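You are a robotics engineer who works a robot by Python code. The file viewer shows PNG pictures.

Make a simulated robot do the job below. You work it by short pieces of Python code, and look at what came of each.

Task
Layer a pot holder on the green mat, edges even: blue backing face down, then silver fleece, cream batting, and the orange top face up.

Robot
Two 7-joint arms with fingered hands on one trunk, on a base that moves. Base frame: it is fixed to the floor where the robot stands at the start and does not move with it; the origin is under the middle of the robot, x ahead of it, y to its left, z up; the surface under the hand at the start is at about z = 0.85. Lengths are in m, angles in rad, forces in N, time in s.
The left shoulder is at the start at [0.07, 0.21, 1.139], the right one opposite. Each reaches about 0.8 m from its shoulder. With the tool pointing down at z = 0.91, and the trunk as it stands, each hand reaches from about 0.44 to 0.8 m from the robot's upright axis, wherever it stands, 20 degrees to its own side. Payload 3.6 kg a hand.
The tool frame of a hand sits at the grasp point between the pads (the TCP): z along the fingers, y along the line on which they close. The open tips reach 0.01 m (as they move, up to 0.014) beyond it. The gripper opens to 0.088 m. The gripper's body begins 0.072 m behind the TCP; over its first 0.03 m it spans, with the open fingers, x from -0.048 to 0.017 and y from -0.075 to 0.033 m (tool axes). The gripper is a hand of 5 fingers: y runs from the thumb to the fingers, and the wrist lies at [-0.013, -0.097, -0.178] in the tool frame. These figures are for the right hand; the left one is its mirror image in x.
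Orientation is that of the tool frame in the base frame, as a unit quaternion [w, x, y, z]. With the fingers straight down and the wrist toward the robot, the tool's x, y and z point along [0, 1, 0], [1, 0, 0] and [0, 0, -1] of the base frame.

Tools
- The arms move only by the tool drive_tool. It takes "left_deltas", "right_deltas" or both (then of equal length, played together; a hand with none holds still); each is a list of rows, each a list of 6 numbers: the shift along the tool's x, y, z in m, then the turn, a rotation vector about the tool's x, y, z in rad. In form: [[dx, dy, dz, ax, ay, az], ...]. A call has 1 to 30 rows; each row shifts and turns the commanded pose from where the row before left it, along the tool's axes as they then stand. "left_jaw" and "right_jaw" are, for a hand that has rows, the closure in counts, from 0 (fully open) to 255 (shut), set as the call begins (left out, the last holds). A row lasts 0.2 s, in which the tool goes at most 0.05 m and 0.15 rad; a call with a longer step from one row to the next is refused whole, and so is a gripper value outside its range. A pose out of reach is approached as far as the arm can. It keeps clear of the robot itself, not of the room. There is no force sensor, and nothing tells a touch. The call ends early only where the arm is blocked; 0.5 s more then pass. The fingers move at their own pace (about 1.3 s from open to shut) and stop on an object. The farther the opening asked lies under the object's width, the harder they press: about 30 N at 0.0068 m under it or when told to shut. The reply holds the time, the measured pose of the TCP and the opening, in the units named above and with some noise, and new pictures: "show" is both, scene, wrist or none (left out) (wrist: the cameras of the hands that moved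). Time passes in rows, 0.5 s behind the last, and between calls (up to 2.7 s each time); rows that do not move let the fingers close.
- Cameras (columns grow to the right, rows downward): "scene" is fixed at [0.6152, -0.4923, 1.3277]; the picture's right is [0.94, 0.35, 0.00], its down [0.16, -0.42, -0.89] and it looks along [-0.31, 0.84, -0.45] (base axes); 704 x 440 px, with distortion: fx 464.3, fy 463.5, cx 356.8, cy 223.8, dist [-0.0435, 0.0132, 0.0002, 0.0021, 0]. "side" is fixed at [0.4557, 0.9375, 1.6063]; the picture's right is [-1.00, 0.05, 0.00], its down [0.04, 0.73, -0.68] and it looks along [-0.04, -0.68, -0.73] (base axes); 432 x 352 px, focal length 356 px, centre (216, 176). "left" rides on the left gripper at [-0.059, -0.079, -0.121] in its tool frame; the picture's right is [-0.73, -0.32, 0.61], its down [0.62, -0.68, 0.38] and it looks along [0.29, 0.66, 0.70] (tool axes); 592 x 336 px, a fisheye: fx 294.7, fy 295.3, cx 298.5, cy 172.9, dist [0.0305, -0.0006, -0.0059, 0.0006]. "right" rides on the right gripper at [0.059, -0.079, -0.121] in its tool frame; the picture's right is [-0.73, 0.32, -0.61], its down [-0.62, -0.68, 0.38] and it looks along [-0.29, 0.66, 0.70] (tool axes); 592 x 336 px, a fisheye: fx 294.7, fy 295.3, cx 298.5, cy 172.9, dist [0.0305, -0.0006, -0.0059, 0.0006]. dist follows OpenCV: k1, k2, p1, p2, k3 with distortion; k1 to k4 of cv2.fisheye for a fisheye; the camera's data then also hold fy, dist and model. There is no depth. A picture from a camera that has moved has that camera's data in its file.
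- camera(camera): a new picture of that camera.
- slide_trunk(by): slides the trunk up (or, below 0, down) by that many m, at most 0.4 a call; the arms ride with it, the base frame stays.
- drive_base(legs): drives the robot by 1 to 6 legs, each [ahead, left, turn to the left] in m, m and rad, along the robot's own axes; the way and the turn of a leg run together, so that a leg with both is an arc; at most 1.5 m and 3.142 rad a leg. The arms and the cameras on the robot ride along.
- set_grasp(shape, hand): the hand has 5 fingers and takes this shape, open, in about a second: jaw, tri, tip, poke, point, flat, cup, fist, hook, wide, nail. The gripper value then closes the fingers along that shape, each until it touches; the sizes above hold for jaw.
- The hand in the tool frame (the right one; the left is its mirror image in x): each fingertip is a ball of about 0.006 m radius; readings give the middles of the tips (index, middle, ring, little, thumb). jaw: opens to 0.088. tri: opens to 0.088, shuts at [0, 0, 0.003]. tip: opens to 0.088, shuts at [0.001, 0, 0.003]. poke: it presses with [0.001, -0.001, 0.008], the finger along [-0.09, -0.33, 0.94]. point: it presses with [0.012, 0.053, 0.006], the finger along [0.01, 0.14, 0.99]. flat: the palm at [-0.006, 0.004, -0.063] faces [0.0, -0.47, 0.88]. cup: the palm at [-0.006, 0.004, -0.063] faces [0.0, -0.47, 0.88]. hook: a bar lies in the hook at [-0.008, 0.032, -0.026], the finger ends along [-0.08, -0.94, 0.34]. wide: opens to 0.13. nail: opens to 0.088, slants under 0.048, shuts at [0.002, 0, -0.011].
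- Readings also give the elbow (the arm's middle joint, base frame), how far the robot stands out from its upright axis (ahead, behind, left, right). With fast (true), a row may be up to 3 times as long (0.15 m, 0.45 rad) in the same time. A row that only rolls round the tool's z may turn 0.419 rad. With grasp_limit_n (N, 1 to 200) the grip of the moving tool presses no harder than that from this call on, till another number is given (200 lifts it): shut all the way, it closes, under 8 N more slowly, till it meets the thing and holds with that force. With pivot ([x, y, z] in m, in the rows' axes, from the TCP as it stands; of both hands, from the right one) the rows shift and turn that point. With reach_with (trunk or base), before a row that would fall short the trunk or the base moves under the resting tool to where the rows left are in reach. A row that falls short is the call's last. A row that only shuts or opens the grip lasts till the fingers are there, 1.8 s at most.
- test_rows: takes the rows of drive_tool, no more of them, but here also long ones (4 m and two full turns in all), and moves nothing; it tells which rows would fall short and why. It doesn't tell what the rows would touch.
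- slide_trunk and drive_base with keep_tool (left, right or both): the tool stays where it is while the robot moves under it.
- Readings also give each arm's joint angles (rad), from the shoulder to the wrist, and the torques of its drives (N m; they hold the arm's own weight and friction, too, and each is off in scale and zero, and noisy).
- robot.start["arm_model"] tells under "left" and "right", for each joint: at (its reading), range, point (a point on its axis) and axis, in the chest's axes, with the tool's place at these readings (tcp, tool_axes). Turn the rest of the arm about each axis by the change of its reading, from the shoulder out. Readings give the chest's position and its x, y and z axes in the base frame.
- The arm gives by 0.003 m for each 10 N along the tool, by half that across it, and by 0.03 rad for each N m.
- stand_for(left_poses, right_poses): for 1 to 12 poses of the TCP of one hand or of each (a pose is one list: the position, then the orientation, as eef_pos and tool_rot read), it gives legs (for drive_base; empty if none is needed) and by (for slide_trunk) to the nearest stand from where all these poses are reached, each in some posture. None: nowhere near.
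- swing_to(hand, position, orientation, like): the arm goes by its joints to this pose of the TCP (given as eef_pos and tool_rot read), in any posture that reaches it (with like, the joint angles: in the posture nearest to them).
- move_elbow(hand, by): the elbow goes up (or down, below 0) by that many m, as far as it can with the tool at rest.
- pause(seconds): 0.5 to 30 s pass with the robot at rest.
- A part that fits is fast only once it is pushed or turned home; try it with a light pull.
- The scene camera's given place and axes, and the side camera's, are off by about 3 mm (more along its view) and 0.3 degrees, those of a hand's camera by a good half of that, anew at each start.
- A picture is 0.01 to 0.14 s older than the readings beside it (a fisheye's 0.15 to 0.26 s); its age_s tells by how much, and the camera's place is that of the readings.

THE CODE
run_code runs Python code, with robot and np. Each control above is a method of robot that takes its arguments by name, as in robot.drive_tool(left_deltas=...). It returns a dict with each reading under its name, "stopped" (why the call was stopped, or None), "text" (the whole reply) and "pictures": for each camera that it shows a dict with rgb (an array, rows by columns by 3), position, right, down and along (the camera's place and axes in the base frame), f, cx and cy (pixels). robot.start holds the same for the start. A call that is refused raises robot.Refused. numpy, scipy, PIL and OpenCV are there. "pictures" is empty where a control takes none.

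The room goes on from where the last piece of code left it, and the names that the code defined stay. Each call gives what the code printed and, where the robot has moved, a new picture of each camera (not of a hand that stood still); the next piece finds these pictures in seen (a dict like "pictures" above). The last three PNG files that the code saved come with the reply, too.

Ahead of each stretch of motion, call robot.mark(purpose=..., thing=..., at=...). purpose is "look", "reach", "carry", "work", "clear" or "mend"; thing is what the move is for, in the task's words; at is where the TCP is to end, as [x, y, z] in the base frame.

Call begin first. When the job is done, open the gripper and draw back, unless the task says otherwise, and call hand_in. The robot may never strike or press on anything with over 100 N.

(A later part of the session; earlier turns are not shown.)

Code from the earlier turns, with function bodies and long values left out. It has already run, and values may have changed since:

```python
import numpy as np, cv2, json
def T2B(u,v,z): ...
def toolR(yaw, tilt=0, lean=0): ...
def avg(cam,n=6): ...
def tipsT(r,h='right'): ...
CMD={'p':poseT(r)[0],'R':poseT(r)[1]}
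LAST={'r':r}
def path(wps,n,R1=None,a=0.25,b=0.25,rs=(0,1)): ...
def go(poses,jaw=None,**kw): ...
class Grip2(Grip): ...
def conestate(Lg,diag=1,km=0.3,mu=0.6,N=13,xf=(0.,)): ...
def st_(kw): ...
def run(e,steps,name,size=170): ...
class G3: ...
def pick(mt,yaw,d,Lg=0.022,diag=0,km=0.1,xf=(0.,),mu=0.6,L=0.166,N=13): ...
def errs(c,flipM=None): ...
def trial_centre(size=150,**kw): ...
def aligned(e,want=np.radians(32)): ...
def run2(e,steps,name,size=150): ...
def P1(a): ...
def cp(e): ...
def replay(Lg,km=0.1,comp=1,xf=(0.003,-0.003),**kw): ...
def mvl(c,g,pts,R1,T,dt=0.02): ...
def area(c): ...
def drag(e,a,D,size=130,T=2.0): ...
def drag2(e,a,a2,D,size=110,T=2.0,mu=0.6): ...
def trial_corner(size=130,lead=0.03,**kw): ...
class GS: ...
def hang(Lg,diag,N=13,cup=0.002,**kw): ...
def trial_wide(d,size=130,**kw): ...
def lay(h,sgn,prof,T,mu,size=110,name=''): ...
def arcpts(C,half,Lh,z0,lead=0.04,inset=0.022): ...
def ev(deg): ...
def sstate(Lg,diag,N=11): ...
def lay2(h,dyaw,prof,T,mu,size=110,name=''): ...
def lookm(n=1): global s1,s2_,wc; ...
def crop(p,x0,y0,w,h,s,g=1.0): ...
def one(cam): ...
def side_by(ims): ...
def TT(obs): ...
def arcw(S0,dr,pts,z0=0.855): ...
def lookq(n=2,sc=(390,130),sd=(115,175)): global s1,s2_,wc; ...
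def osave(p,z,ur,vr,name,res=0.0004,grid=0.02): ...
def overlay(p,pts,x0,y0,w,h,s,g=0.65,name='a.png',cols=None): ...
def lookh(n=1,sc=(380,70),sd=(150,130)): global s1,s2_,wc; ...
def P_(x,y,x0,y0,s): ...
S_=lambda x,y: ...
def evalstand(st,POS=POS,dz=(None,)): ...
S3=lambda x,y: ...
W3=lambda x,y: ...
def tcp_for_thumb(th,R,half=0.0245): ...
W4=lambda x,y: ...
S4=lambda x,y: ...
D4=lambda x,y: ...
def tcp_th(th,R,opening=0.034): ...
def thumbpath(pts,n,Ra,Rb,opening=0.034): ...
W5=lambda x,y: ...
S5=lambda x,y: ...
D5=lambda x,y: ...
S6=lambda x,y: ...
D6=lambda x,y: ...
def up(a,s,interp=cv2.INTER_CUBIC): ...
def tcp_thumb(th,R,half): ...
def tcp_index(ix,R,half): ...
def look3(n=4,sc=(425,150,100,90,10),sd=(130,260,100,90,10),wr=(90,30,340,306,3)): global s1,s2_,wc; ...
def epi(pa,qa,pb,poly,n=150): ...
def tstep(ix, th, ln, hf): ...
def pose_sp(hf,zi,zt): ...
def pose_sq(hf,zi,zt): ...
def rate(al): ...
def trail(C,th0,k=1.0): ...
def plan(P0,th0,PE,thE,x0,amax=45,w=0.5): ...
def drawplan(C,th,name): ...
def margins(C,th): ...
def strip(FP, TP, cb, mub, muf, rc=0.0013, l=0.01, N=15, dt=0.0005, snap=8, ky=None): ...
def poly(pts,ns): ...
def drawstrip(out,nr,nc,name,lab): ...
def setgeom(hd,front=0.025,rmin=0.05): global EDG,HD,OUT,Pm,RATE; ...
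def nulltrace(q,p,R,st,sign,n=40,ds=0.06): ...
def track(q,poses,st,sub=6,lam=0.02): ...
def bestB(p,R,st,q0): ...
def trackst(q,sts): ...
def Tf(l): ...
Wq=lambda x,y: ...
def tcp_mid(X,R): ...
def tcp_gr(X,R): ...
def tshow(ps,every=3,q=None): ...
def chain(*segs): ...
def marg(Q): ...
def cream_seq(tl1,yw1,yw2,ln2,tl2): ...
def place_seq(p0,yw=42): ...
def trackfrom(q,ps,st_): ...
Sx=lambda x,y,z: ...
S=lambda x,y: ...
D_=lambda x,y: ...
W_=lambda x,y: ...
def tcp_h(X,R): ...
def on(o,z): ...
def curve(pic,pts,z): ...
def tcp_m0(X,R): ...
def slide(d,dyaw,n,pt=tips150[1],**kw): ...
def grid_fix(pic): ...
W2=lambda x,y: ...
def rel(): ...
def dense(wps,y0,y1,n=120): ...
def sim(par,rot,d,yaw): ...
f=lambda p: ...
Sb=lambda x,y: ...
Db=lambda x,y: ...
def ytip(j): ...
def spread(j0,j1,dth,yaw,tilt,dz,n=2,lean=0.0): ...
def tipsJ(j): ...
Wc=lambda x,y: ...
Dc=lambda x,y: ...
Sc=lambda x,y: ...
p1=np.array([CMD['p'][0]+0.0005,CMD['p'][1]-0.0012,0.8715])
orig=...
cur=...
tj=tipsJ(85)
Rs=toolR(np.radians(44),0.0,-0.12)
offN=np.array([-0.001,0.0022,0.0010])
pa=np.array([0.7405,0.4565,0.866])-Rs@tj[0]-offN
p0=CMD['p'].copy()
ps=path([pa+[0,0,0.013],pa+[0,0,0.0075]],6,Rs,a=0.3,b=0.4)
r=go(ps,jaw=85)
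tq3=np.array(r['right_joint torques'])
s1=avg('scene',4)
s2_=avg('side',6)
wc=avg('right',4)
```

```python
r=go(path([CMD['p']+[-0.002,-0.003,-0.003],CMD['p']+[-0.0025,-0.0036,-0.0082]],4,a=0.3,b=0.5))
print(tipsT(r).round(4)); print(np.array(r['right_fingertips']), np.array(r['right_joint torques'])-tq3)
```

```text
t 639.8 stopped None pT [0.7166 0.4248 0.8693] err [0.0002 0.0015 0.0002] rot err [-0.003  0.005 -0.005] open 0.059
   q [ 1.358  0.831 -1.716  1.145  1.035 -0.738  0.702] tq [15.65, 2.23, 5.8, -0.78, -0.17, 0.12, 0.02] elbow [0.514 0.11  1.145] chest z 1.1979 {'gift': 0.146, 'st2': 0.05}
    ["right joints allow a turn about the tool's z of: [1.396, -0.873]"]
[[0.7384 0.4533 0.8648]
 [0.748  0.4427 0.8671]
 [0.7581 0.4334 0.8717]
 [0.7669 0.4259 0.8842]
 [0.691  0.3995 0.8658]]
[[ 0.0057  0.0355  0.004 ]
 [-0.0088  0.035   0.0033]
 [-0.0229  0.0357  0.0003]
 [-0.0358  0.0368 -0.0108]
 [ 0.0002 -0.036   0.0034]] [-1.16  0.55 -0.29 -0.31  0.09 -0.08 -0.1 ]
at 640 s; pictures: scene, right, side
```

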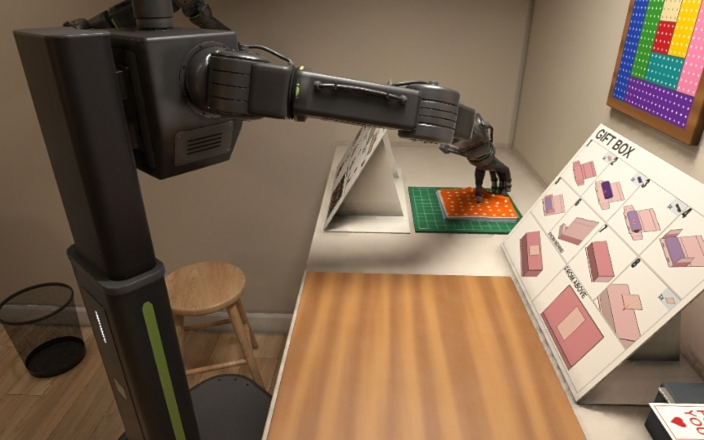

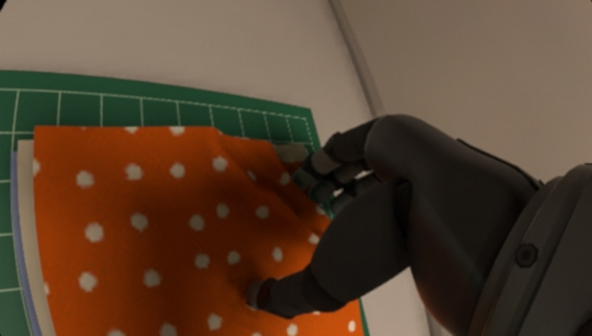

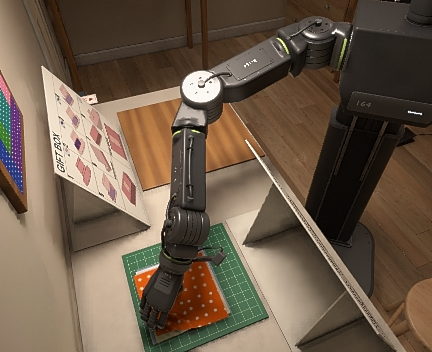

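```python
r=go(path([CMD['p']+[0,0,-0.0013]],1,toolR(np.radians(44),0.008,-0.12)))
print(tipsT(r).round(4)); print(np.array(r['right_fingertips']), np.array(r['right_joint torques'])-tq3)
r=go(path([CMD['p']+[0,0,-0.0005]],2),jaw=50)
print(tipsT(r).round(4)); print(np.array(r['right_fingertips']), np.array(r['right_joint torques'])-tq3)
s1=avg('scene',4); s2_=avg('side',6); wc=avg('right',4); crop(wc,0,76,400,260,3,0.45).save('c.png'); crop(s1,420,160,110,80,10,0.75).save('b.png'); crop(s2_,115,235,130,115,8,0.7).save('a.png')
```

```text
t 640.5 stopped None pT [0.7158 0.423  0.8698] err [-0.0006 -0.0002  0.002 ] rot err [-0.002  0.003 -0.001] open 0.0572
   q [ 1.354  0.836 -1.716  1.154  1.018 -0.731  0.719] tq [14.76, 2.14, 5.33, -0.59, -0.22, 0.04, 0.06] elbow [0.513 0.111 1.144] chest z 1.1979 {'gift': 0.146, 'st2': 0.051}
    ["right joints allow a turn about the tool's z of: [1.396, -0.873]"]
[[0.7386 0.4497 0.8668]
 [0.7473 0.4408 0.8679]
 [0.7573 0.4315 0.8725]
 [0.766  0.4239 0.8851]
 [0.6901 0.3979 0.866 ]]
[[ 0.0037  0.0349  0.0029]
 [-0.0088  0.035   0.0033]
 [-0.0229  0.0357  0.0003]
 [-0.0358  0.0368 -0.0108]
 [ 0.0002 -0.036   0.0034]] [-2.05  0.46 -0.76 -0.12  0.04 -0.16 -0.06]
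t 642.0 stopped None pT [0.7168 0.4238 0.8686] err [0.0004 0.0006 0.0013] rot err [-0.006  0.004 -0.003] open 0.0718
   q [ 1.353  0.838 -1.714  1.155  1.014 -0.728  0.721] tq [14.95, 0.69, 5.42, -0.52, -0.05, 0.18, 0.1] elbow [0.513 0.111 1.145] chest z 1.1979 {'gift': 0.145, 'st2': 0.051}
    ["right joints allow a turn about the tool's z of: [1.396, -0.873]"]
[[0.744  0.4577 0.8654]
 [0.7521 0.4466 0.8669]
 [0.7628 0.4366 0.8723]
 [0.7705 0.4281 0.8871]
 [0.6855 0.3918 0.8668]]
[[ 0.0057  0.043   0.0031]
 [-0.008   0.0411  0.0032]
 [-0.0231  0.0419 -0.0005]
 [-0.0362  0.0417 -0.0138]
 [-0.001  -0.0448  0.0013]] [-1.86 -0.99 -0.67 -0.05  0.21 -0.02 -0.02]
at 642 s; pictures: scene, right, side, c.png, b.png, a.png
```

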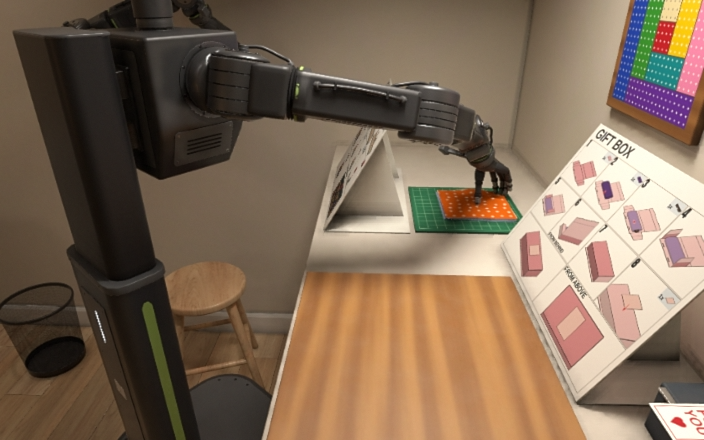

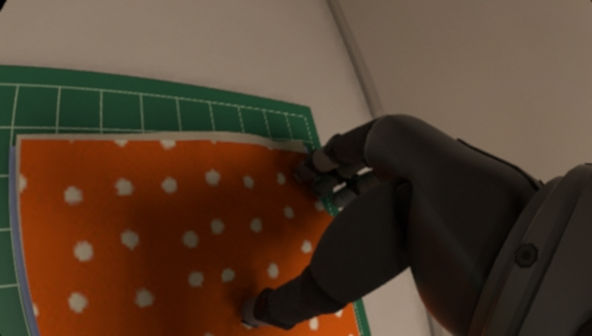

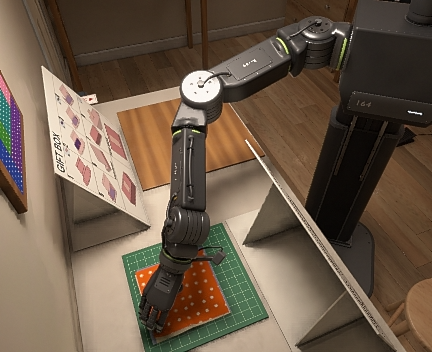

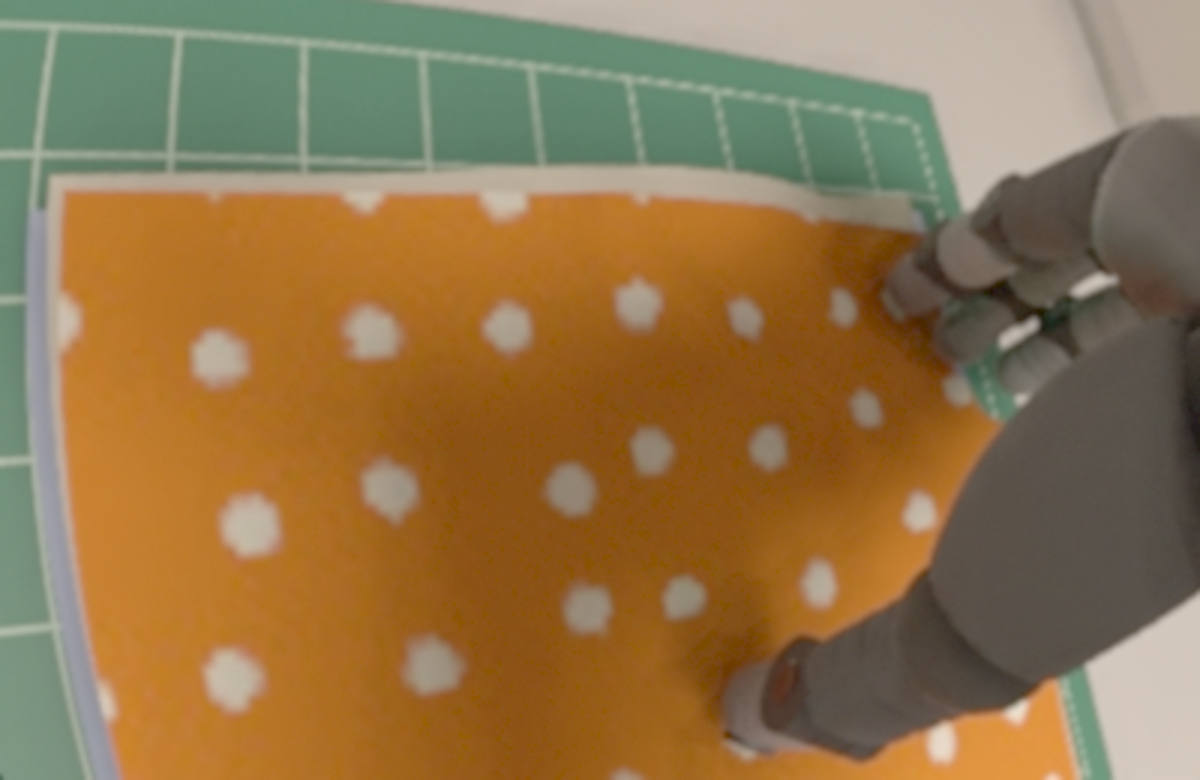

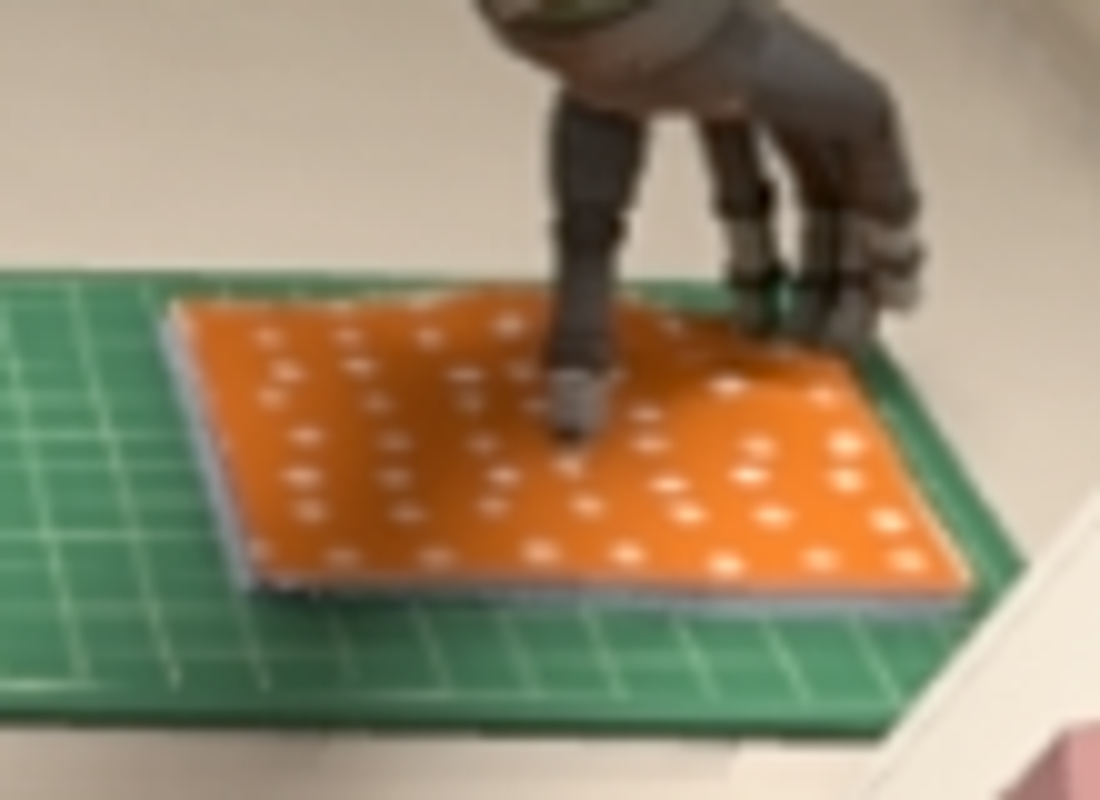

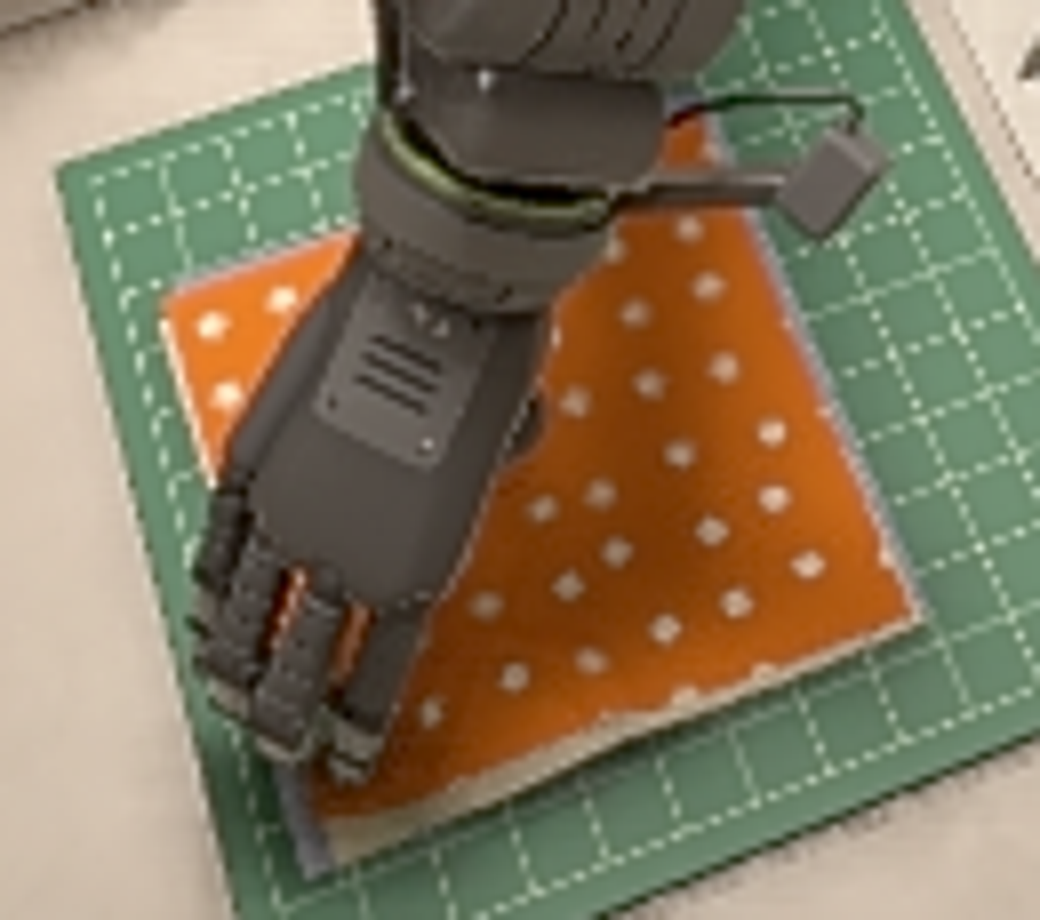

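```python
s2_=avg('side',14); wc=avg('right',6); s1=avg('scene',10)
osave(s2_,0.861,(0.56,0.79),(0.27,0.51),'a.png',res=0.00025,grid=0.02)
osave(wc,0.860,(0.56,0.79),(0.27,0.51),'c.png',res=0.00025,grid=0.02)
osave(s1,0.860,(0.56,0.79),(0.27,0.51),'b.png',res=0.00025,grid=0.02)
for n_,px,z in [('or A',(918,613),0.862),('or C',(163,301),0.862),('or B',(317,820),0.862),('cream B',(337,862),0.861),('cream A',(926,622),0.861)]:
    print(n_,on((s2_,P_(*px,115,235,8)),z))
```

```text
or A [0.5947 0.4736 0.862 ]
or C [0.7589 0.3113 0.862 ]
or B [0.7554 0.4656 0.862 ]
cream B [0.7535 0.4769 0.861 ]
cream A [0.5935 0.4762 0.861 ]
at 642 s; pictures: a.png, c.png, b.png
```

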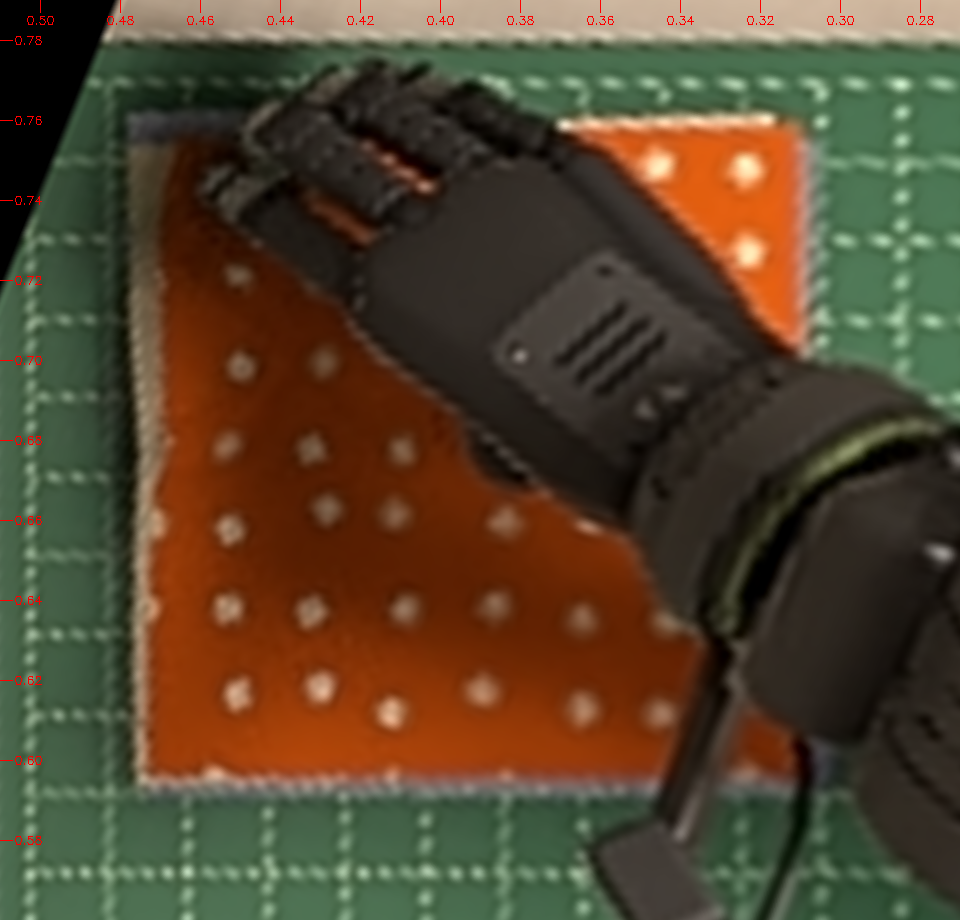

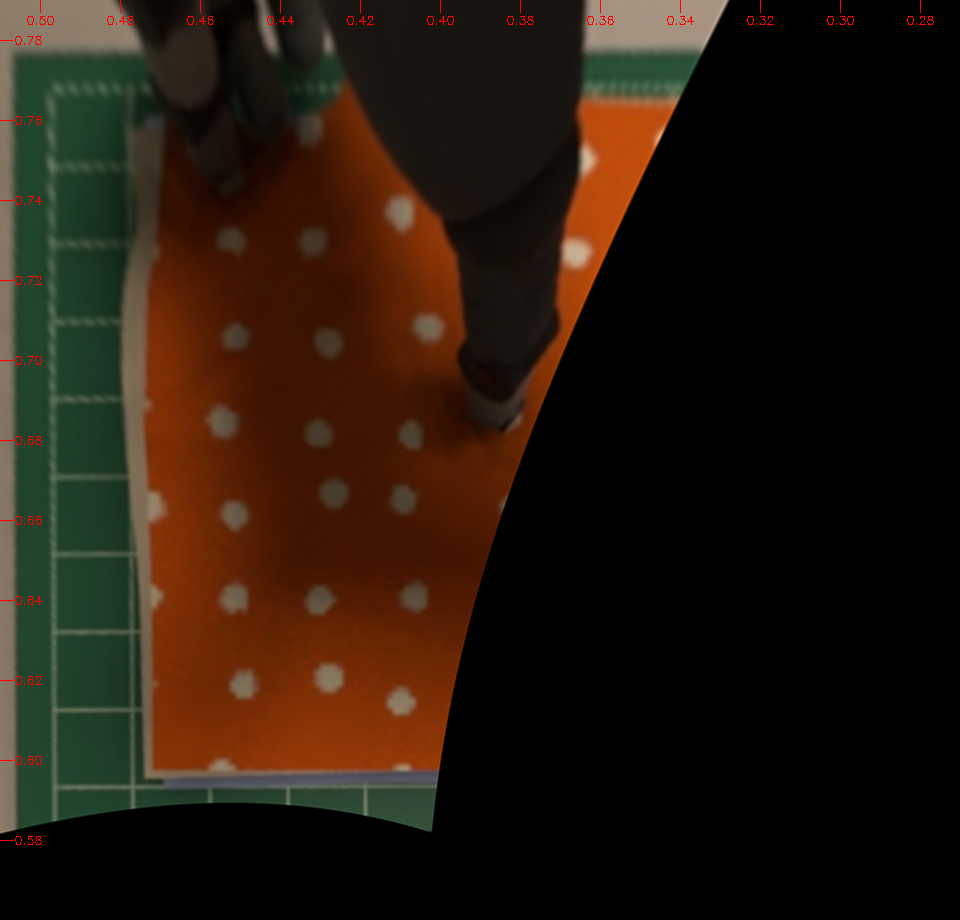

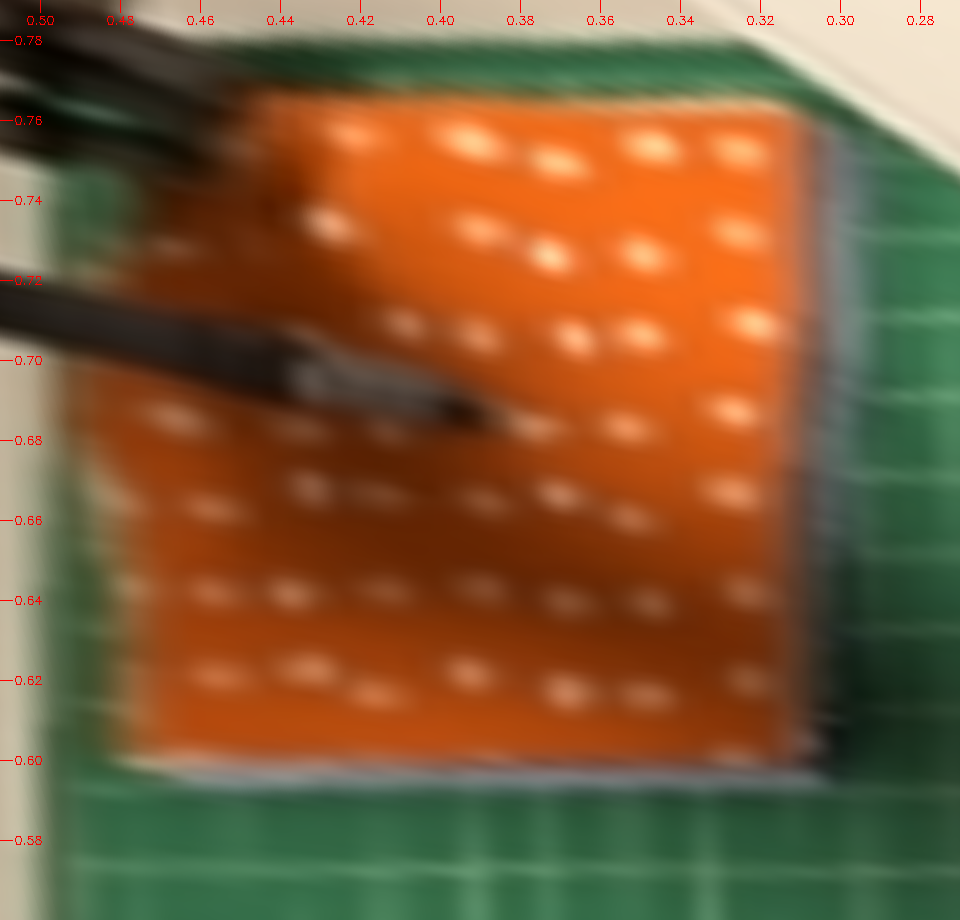

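```python
robot.mark(purpose='work',thing='upper layers, edges even with the blue backing',at=T2B(*(CMD['p']+[-0.001,-0.0045,0])).round(3).tolist())
r=go(path([CMD['p']+[-0.0012,-0.0048,-0.0004]],2,a=0.2,b=0.3))
print(tipsT(r).round(4), np.array(r['right_joint torques'])-tq3)
s2_=avg('side',14); wc=avg('right',6)
osave(s2_,0.861,(0.56,0.79),(0.27,0.51),'a.png',res=0.00025,grid=0.02)
osave(wc,0.860,(0.56,0.79),(0.27,0.51),'c.png',res=0.00025,grid=0.02)
```

```text
t 643.1 stopped None pT [0.7151 0.4195 0.8699] err [-0.0001  0.001   0.003 ] rot err [-0.004  0.005 -0.004] open 0.0602
   q [ 1.353  0.85  -1.714  1.173  1.011 -0.73   0.726] tq [12.35, 1.89, 3.69, -0.82, -0.06, -0.12, 0.01] elbow [0.515 0.108 1.146] chest z 1.1971 {'gift': 0.144, 'st2': 0.053}
    ["right joints allow a turn about the tool's z of: [1.396, -0.873]"]
[[0.7371 0.4474 0.8662]
 [0.746  0.4371 0.8685]
 [0.7523 0.4243 0.8734]
 [0.7627 0.4167 0.8854]
 [0.6918 0.3959 0.8665]] [-4.46  0.21 -2.4  -0.35  0.2  -0.32 -0.11]
at 643 s; pictures: scene, right, side, a.png, c.png
```

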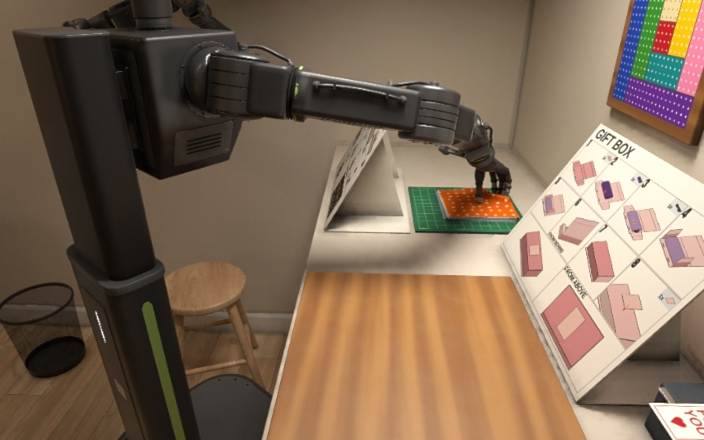

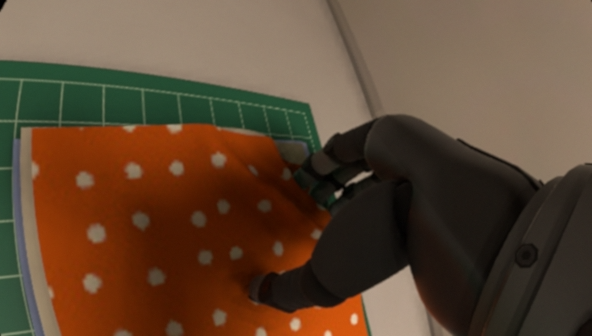

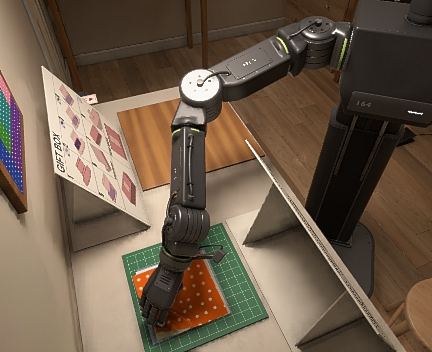

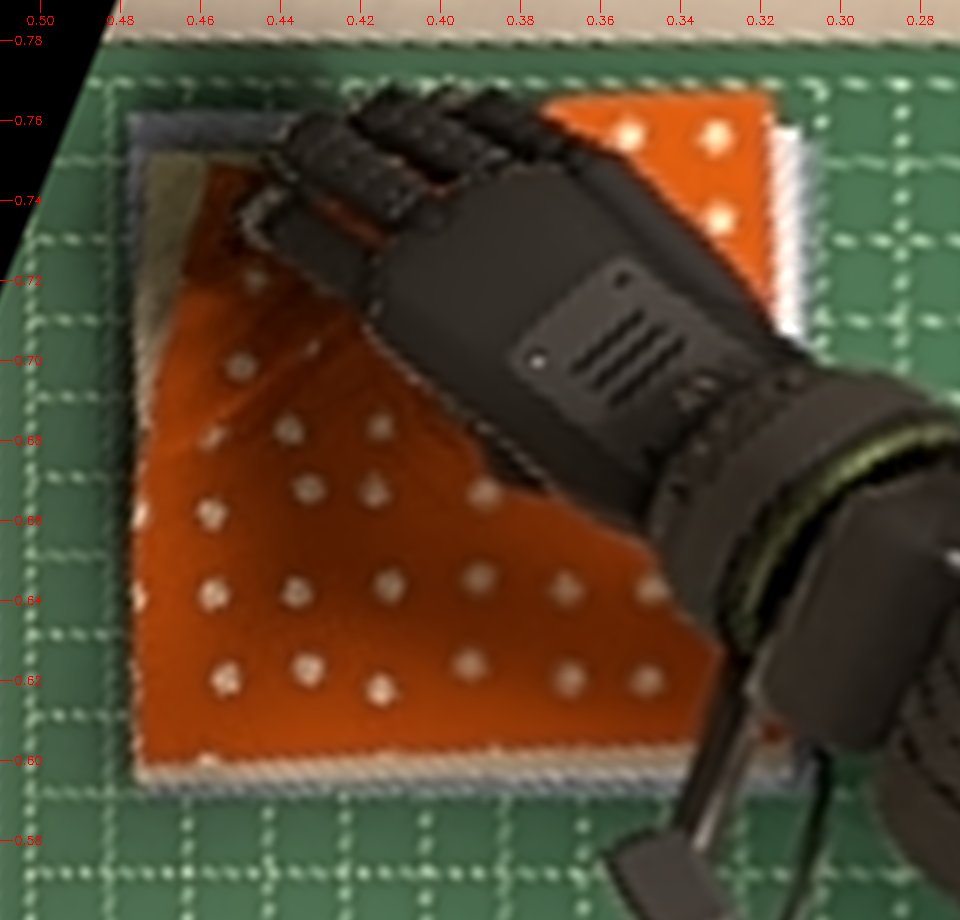

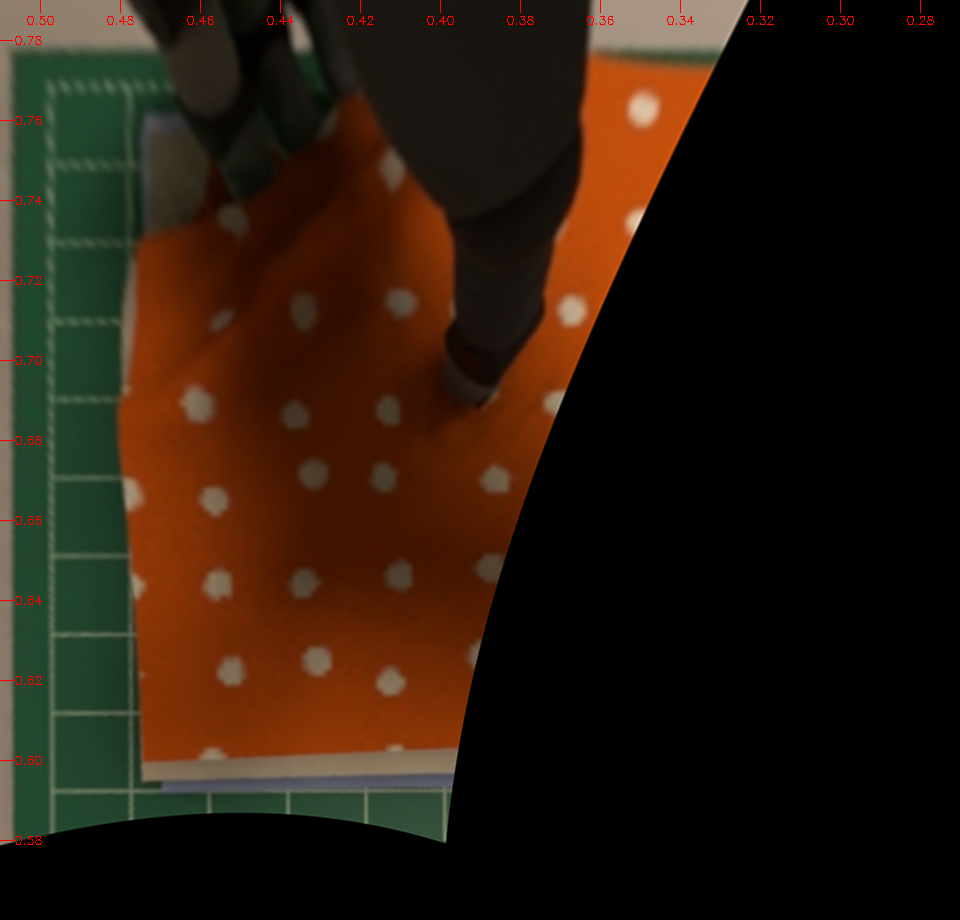

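```python
robot.mark(purpose='mend',thing='orange top, stretch its corner flat again and let go',at=T2B(*(CMD['p']+[0,0,0.03])).round(3).tolist())
p1=CMD['p']+[0.0003,0.0012,0.0008]
ps=[(p1,CMD['R']),(p1,CMD['R']),(p1,CMD['R'])]+[(p1+[0,0,dz],CMD['R']) for dz in (0.004,0.012,0.022,0.028,0.030)]
r=go(ps,jaw=38)
print(tipsT(r).round(4))
s2_=avg('side',14); wc=avg('right',6); s1=avg('scene',8)
osave(s2_,0.861,(0.56,0.79),(0.27,0.51),'a.png',res=0.00025,grid=0.02)
osave(wc,0.860,(0.56,0.79),(0.27,0.51),'c.png',res=0.00025,grid=0.02)
crop(s1,420,160,110,80,10,0.75).save('b.png')
```

```text
t 645.4 stopped None pT [0.7161 0.419  0.8974] err [ 0.0005 -0.0006 -0.0003] rot err [-0.006  0.004 -0.003] open 0.073
   q [ 1.396  0.883 -1.691  1.23   1.025 -0.792  0.707] tq [17.05, 0.79, 6.93, -0.62, -0.17, 0.27, 0.08] elbow [0.517 0.101 1.156] chest z 1.1966 {'gift': 0.153, 'st2': 0.059}
    ["right joints allow a turn about the tool's z of: [1.396, -1.047]"]
[[0.744  0.4534 0.8946]
 [0.754  0.4433 0.8958]
 [0.7632 0.4328 0.9009]
 [0.7702 0.4246 0.915 ]
 [0.6843 0.3878 0.8942]]
at 645 s; pictures: scene, right, side, a.png, c.png, b.png
```

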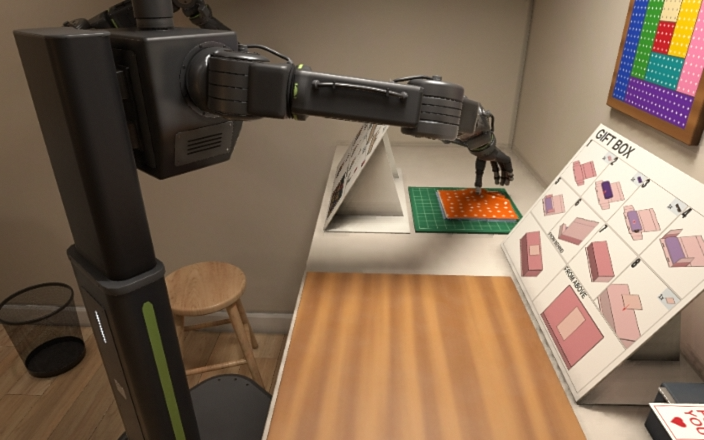

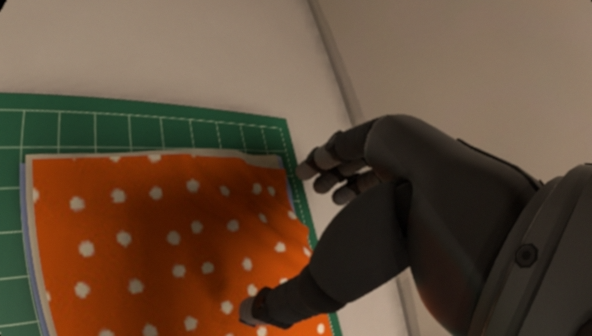

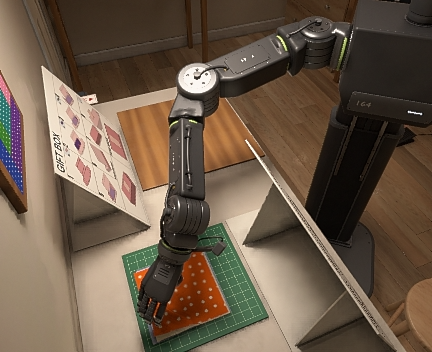

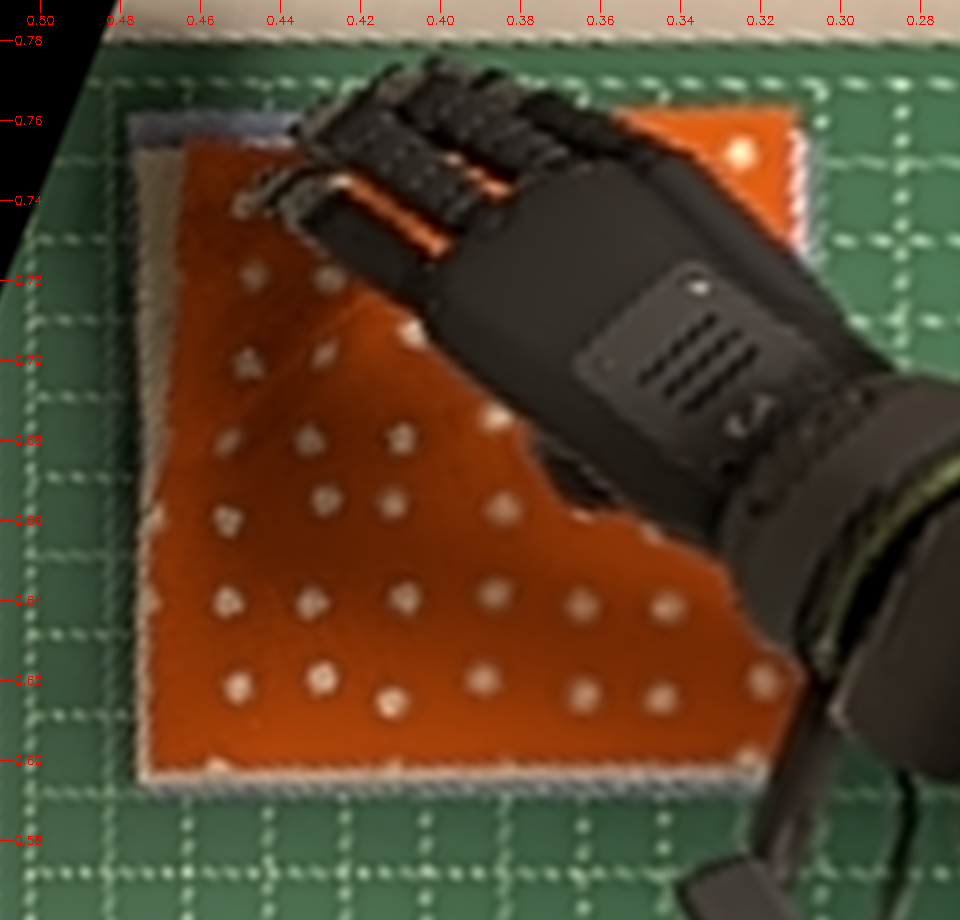

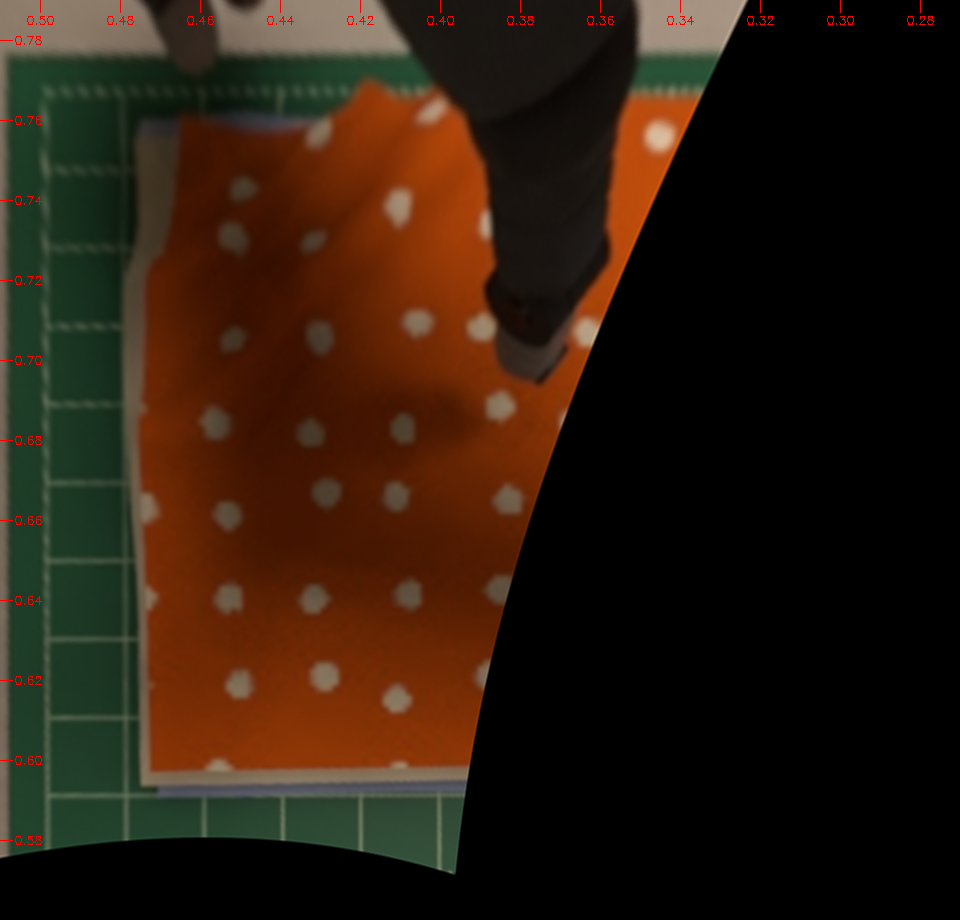

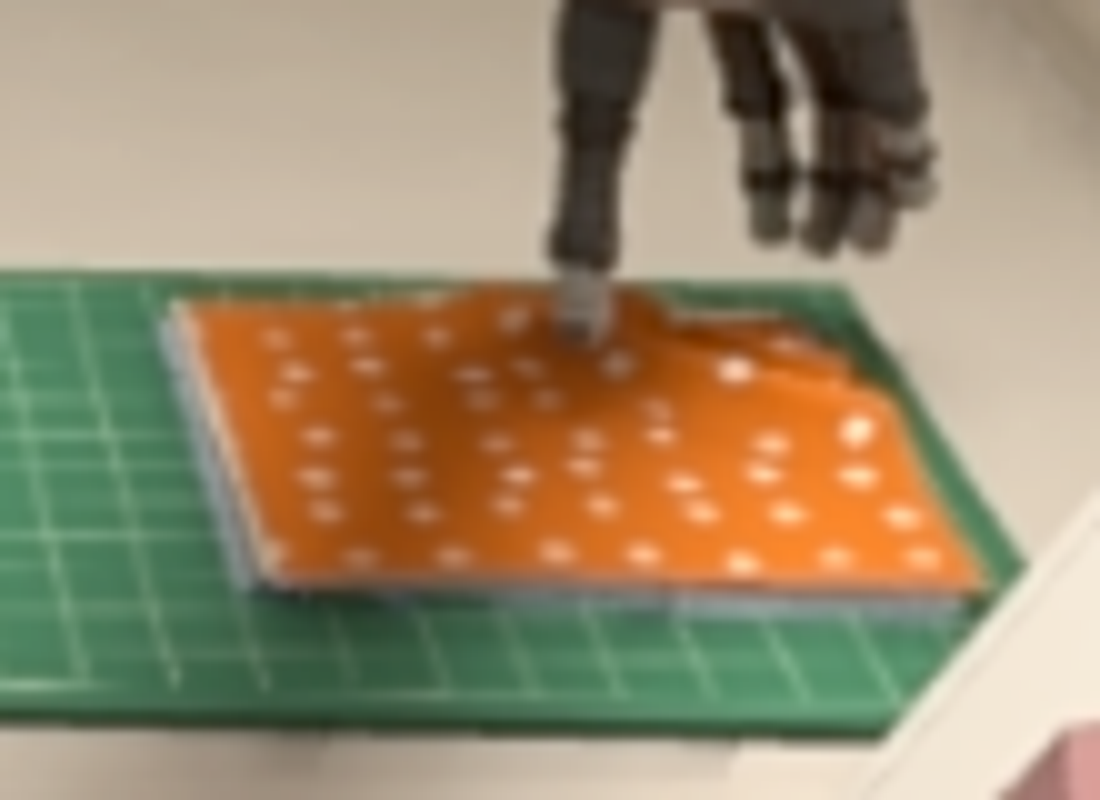

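```python
st=robot.start['pictures']; print(st.keys())
osave(st['scene'],0.859,(0.29,0.70),(-0.33,0.09),'a.png',res=0.0004,grid=0.02)
osave(st['side'],0.859,(0.29,0.70),(-0.33,0.09),'b.png',res=0.0004,grid=0.02)
```

```text
dict_keys(['scene', 'right', 'left', 'side'])
at 645 s; pictures: a.png, b.png
```

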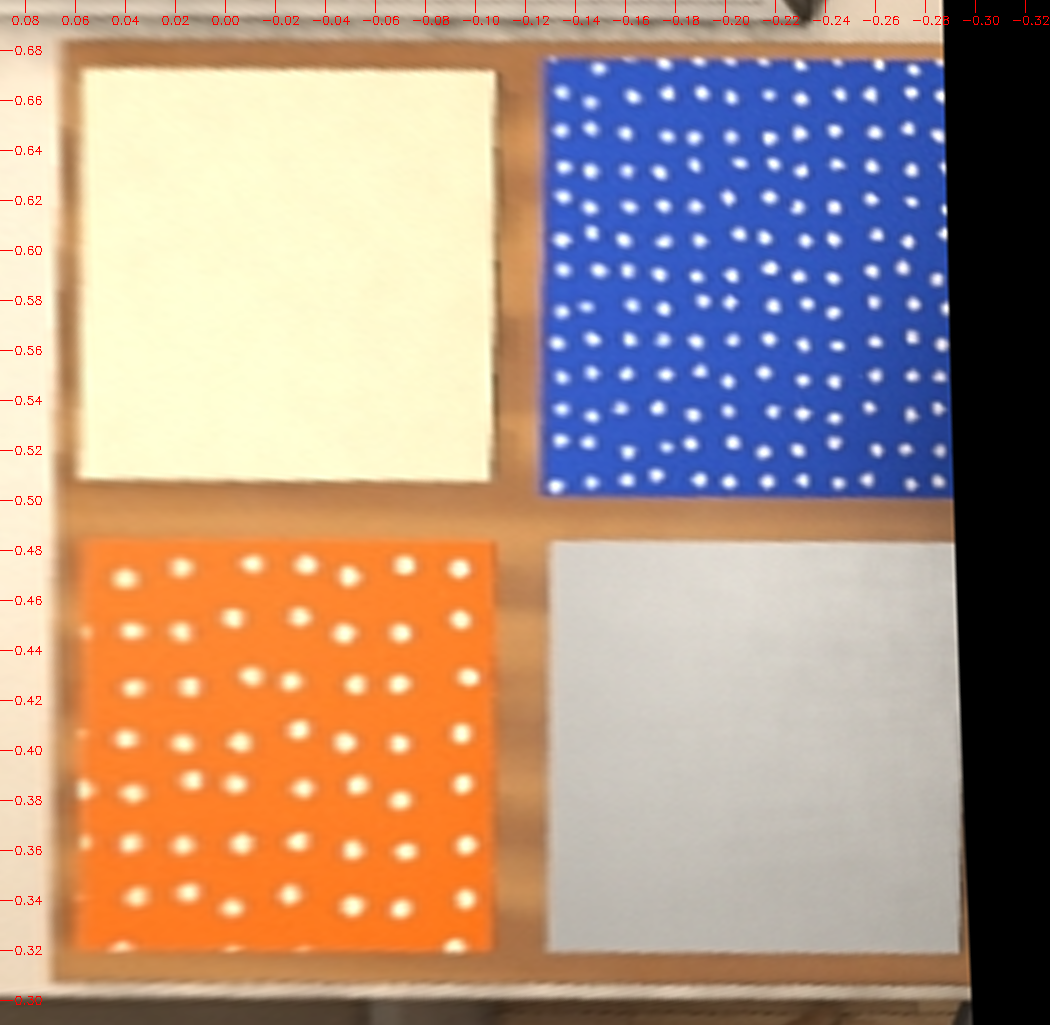

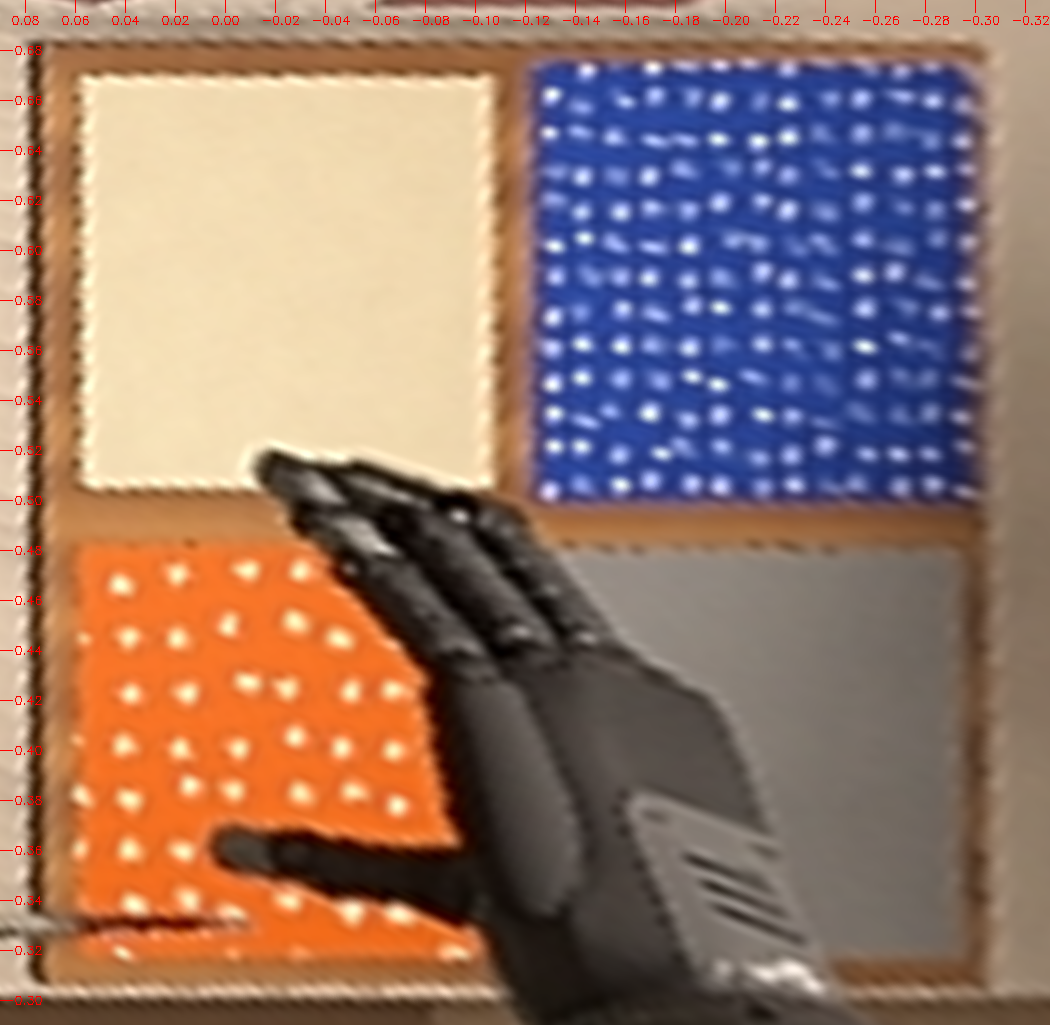

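```python
tj=np.array(LAST['r']['right_fingertips']); tj=0.5*tj+0.5*tipsJ(38); print(tj.round(4))
Rf=toolR(np.radians(45),-0.10,-0.01)
print(((Rf@tj.T).T-(Rf@tj[0])).round(4))
cp=0.5*(tj[0]+tj[1]); offN=np.array([0.0,0.0012,0.0008])
pf=np.array([0.643,0.360,0.8665])-Rf@cp-offN
robot.mark(purpose='work',thing='upper layers, centre them on the blue backing',at=T2B(*(pf+[-0.0035,-0.003,-0.002])).round(3).tolist())
ps=path([0.5*(CMD['p']+pf)+[0,0,0.012],pf+[0.003,0.003,0.014],pf+[0,0,0.005]],12,Rf,a=0.3,b=0.45,rs=(0,0.7))
Q=tshow(ps,3)
r=go(ps)
print(tipsT(r).round(4)); tq3=np.array(r['right_joint torques'])
s2_=avg('side',14); wc=avg('right',6); s1=avg('scene',8)
osave(s2_,0.861,(0.56,0.79),(0.27,0.51),'a.png',res=0.00025,grid=0.02)
osave(wc,0.860,(0.56,0.79),(0.27,0.51),'c.png',res=0.00025,grid=0.02)
crop(s1,420,160,110,80,10,0.75).save('b.png')
```

```text
[[ 0.0052  0.0434  0.0031]
 [-0.0089  0.0438  0.0035]
 [-0.023   0.0436  0.0004]
 [-0.0358  0.0426 -0.0133]
 [ 0.0001 -0.0441  0.0025]]
[[ 0.     -0.      0.    ]
 [ 0.0102 -0.0097 -0.0003]
 [ 0.0203 -0.0196  0.0029]
 [ 0.0295 -0.0282  0.0168]
 [-0.0579 -0.0651  0.0093]]
[0.697 0.404 0.898] [ 1.4   0.95 -1.69  1.35  1.03 -0.82  0.74] m0.59 g0.151 s0.063
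[0.654 0.367 0.897] [ 1.4   1.11 -1.69  1.59  1.05 -0.86  0.8 ] m0.55 g0.136 s0.055
[0.618 0.336 0.89 ] [ 1.37  1.22 -1.71  1.78  0.99 -0.88  0.89] m0.54 g0.125 s0.035
[0.611 0.33  0.878] [ 1.35  1.23 -1.72  1.8   0.95 -0.86  0.93] m0.56 g0.120 s0.026
[0.611 0.33  0.878] [ 1.35  1.23 -1.72  1.8   0.95 -0.86  0.93] m0.56 g0.120 s0.026
t 648.1 stopped None pT [0.6127 0.3292 0.8792] err [ 0.0015 -0.0005  0.0009] rot err [-0.001  0.001  0.002] open 0.073
   q [ 1.375  1.227 -1.738  1.799  0.955 -0.867  0.932] tq [11.35, 1.17, 7.03, -0.22, -0.21, 0.23, 0.07] elbow [ 0.509 -0.004  1.163] chest z 1.1934 {'gift': 0.12, 'st2': 0.027}
    ["right joints allow a turn about the tool's z of: [1.745, -1.745]"]
[[0.6396 0.3638 0.872 ]
 [0.6498 0.3537 0.8718]
 [0.6597 0.3433 0.8753]
 [0.6688 0.3352 0.8882]
 [0.581  0.2978 0.881 ]]
at 648 s; pictures: scene, right, side, a.png, c.png, b.png
```

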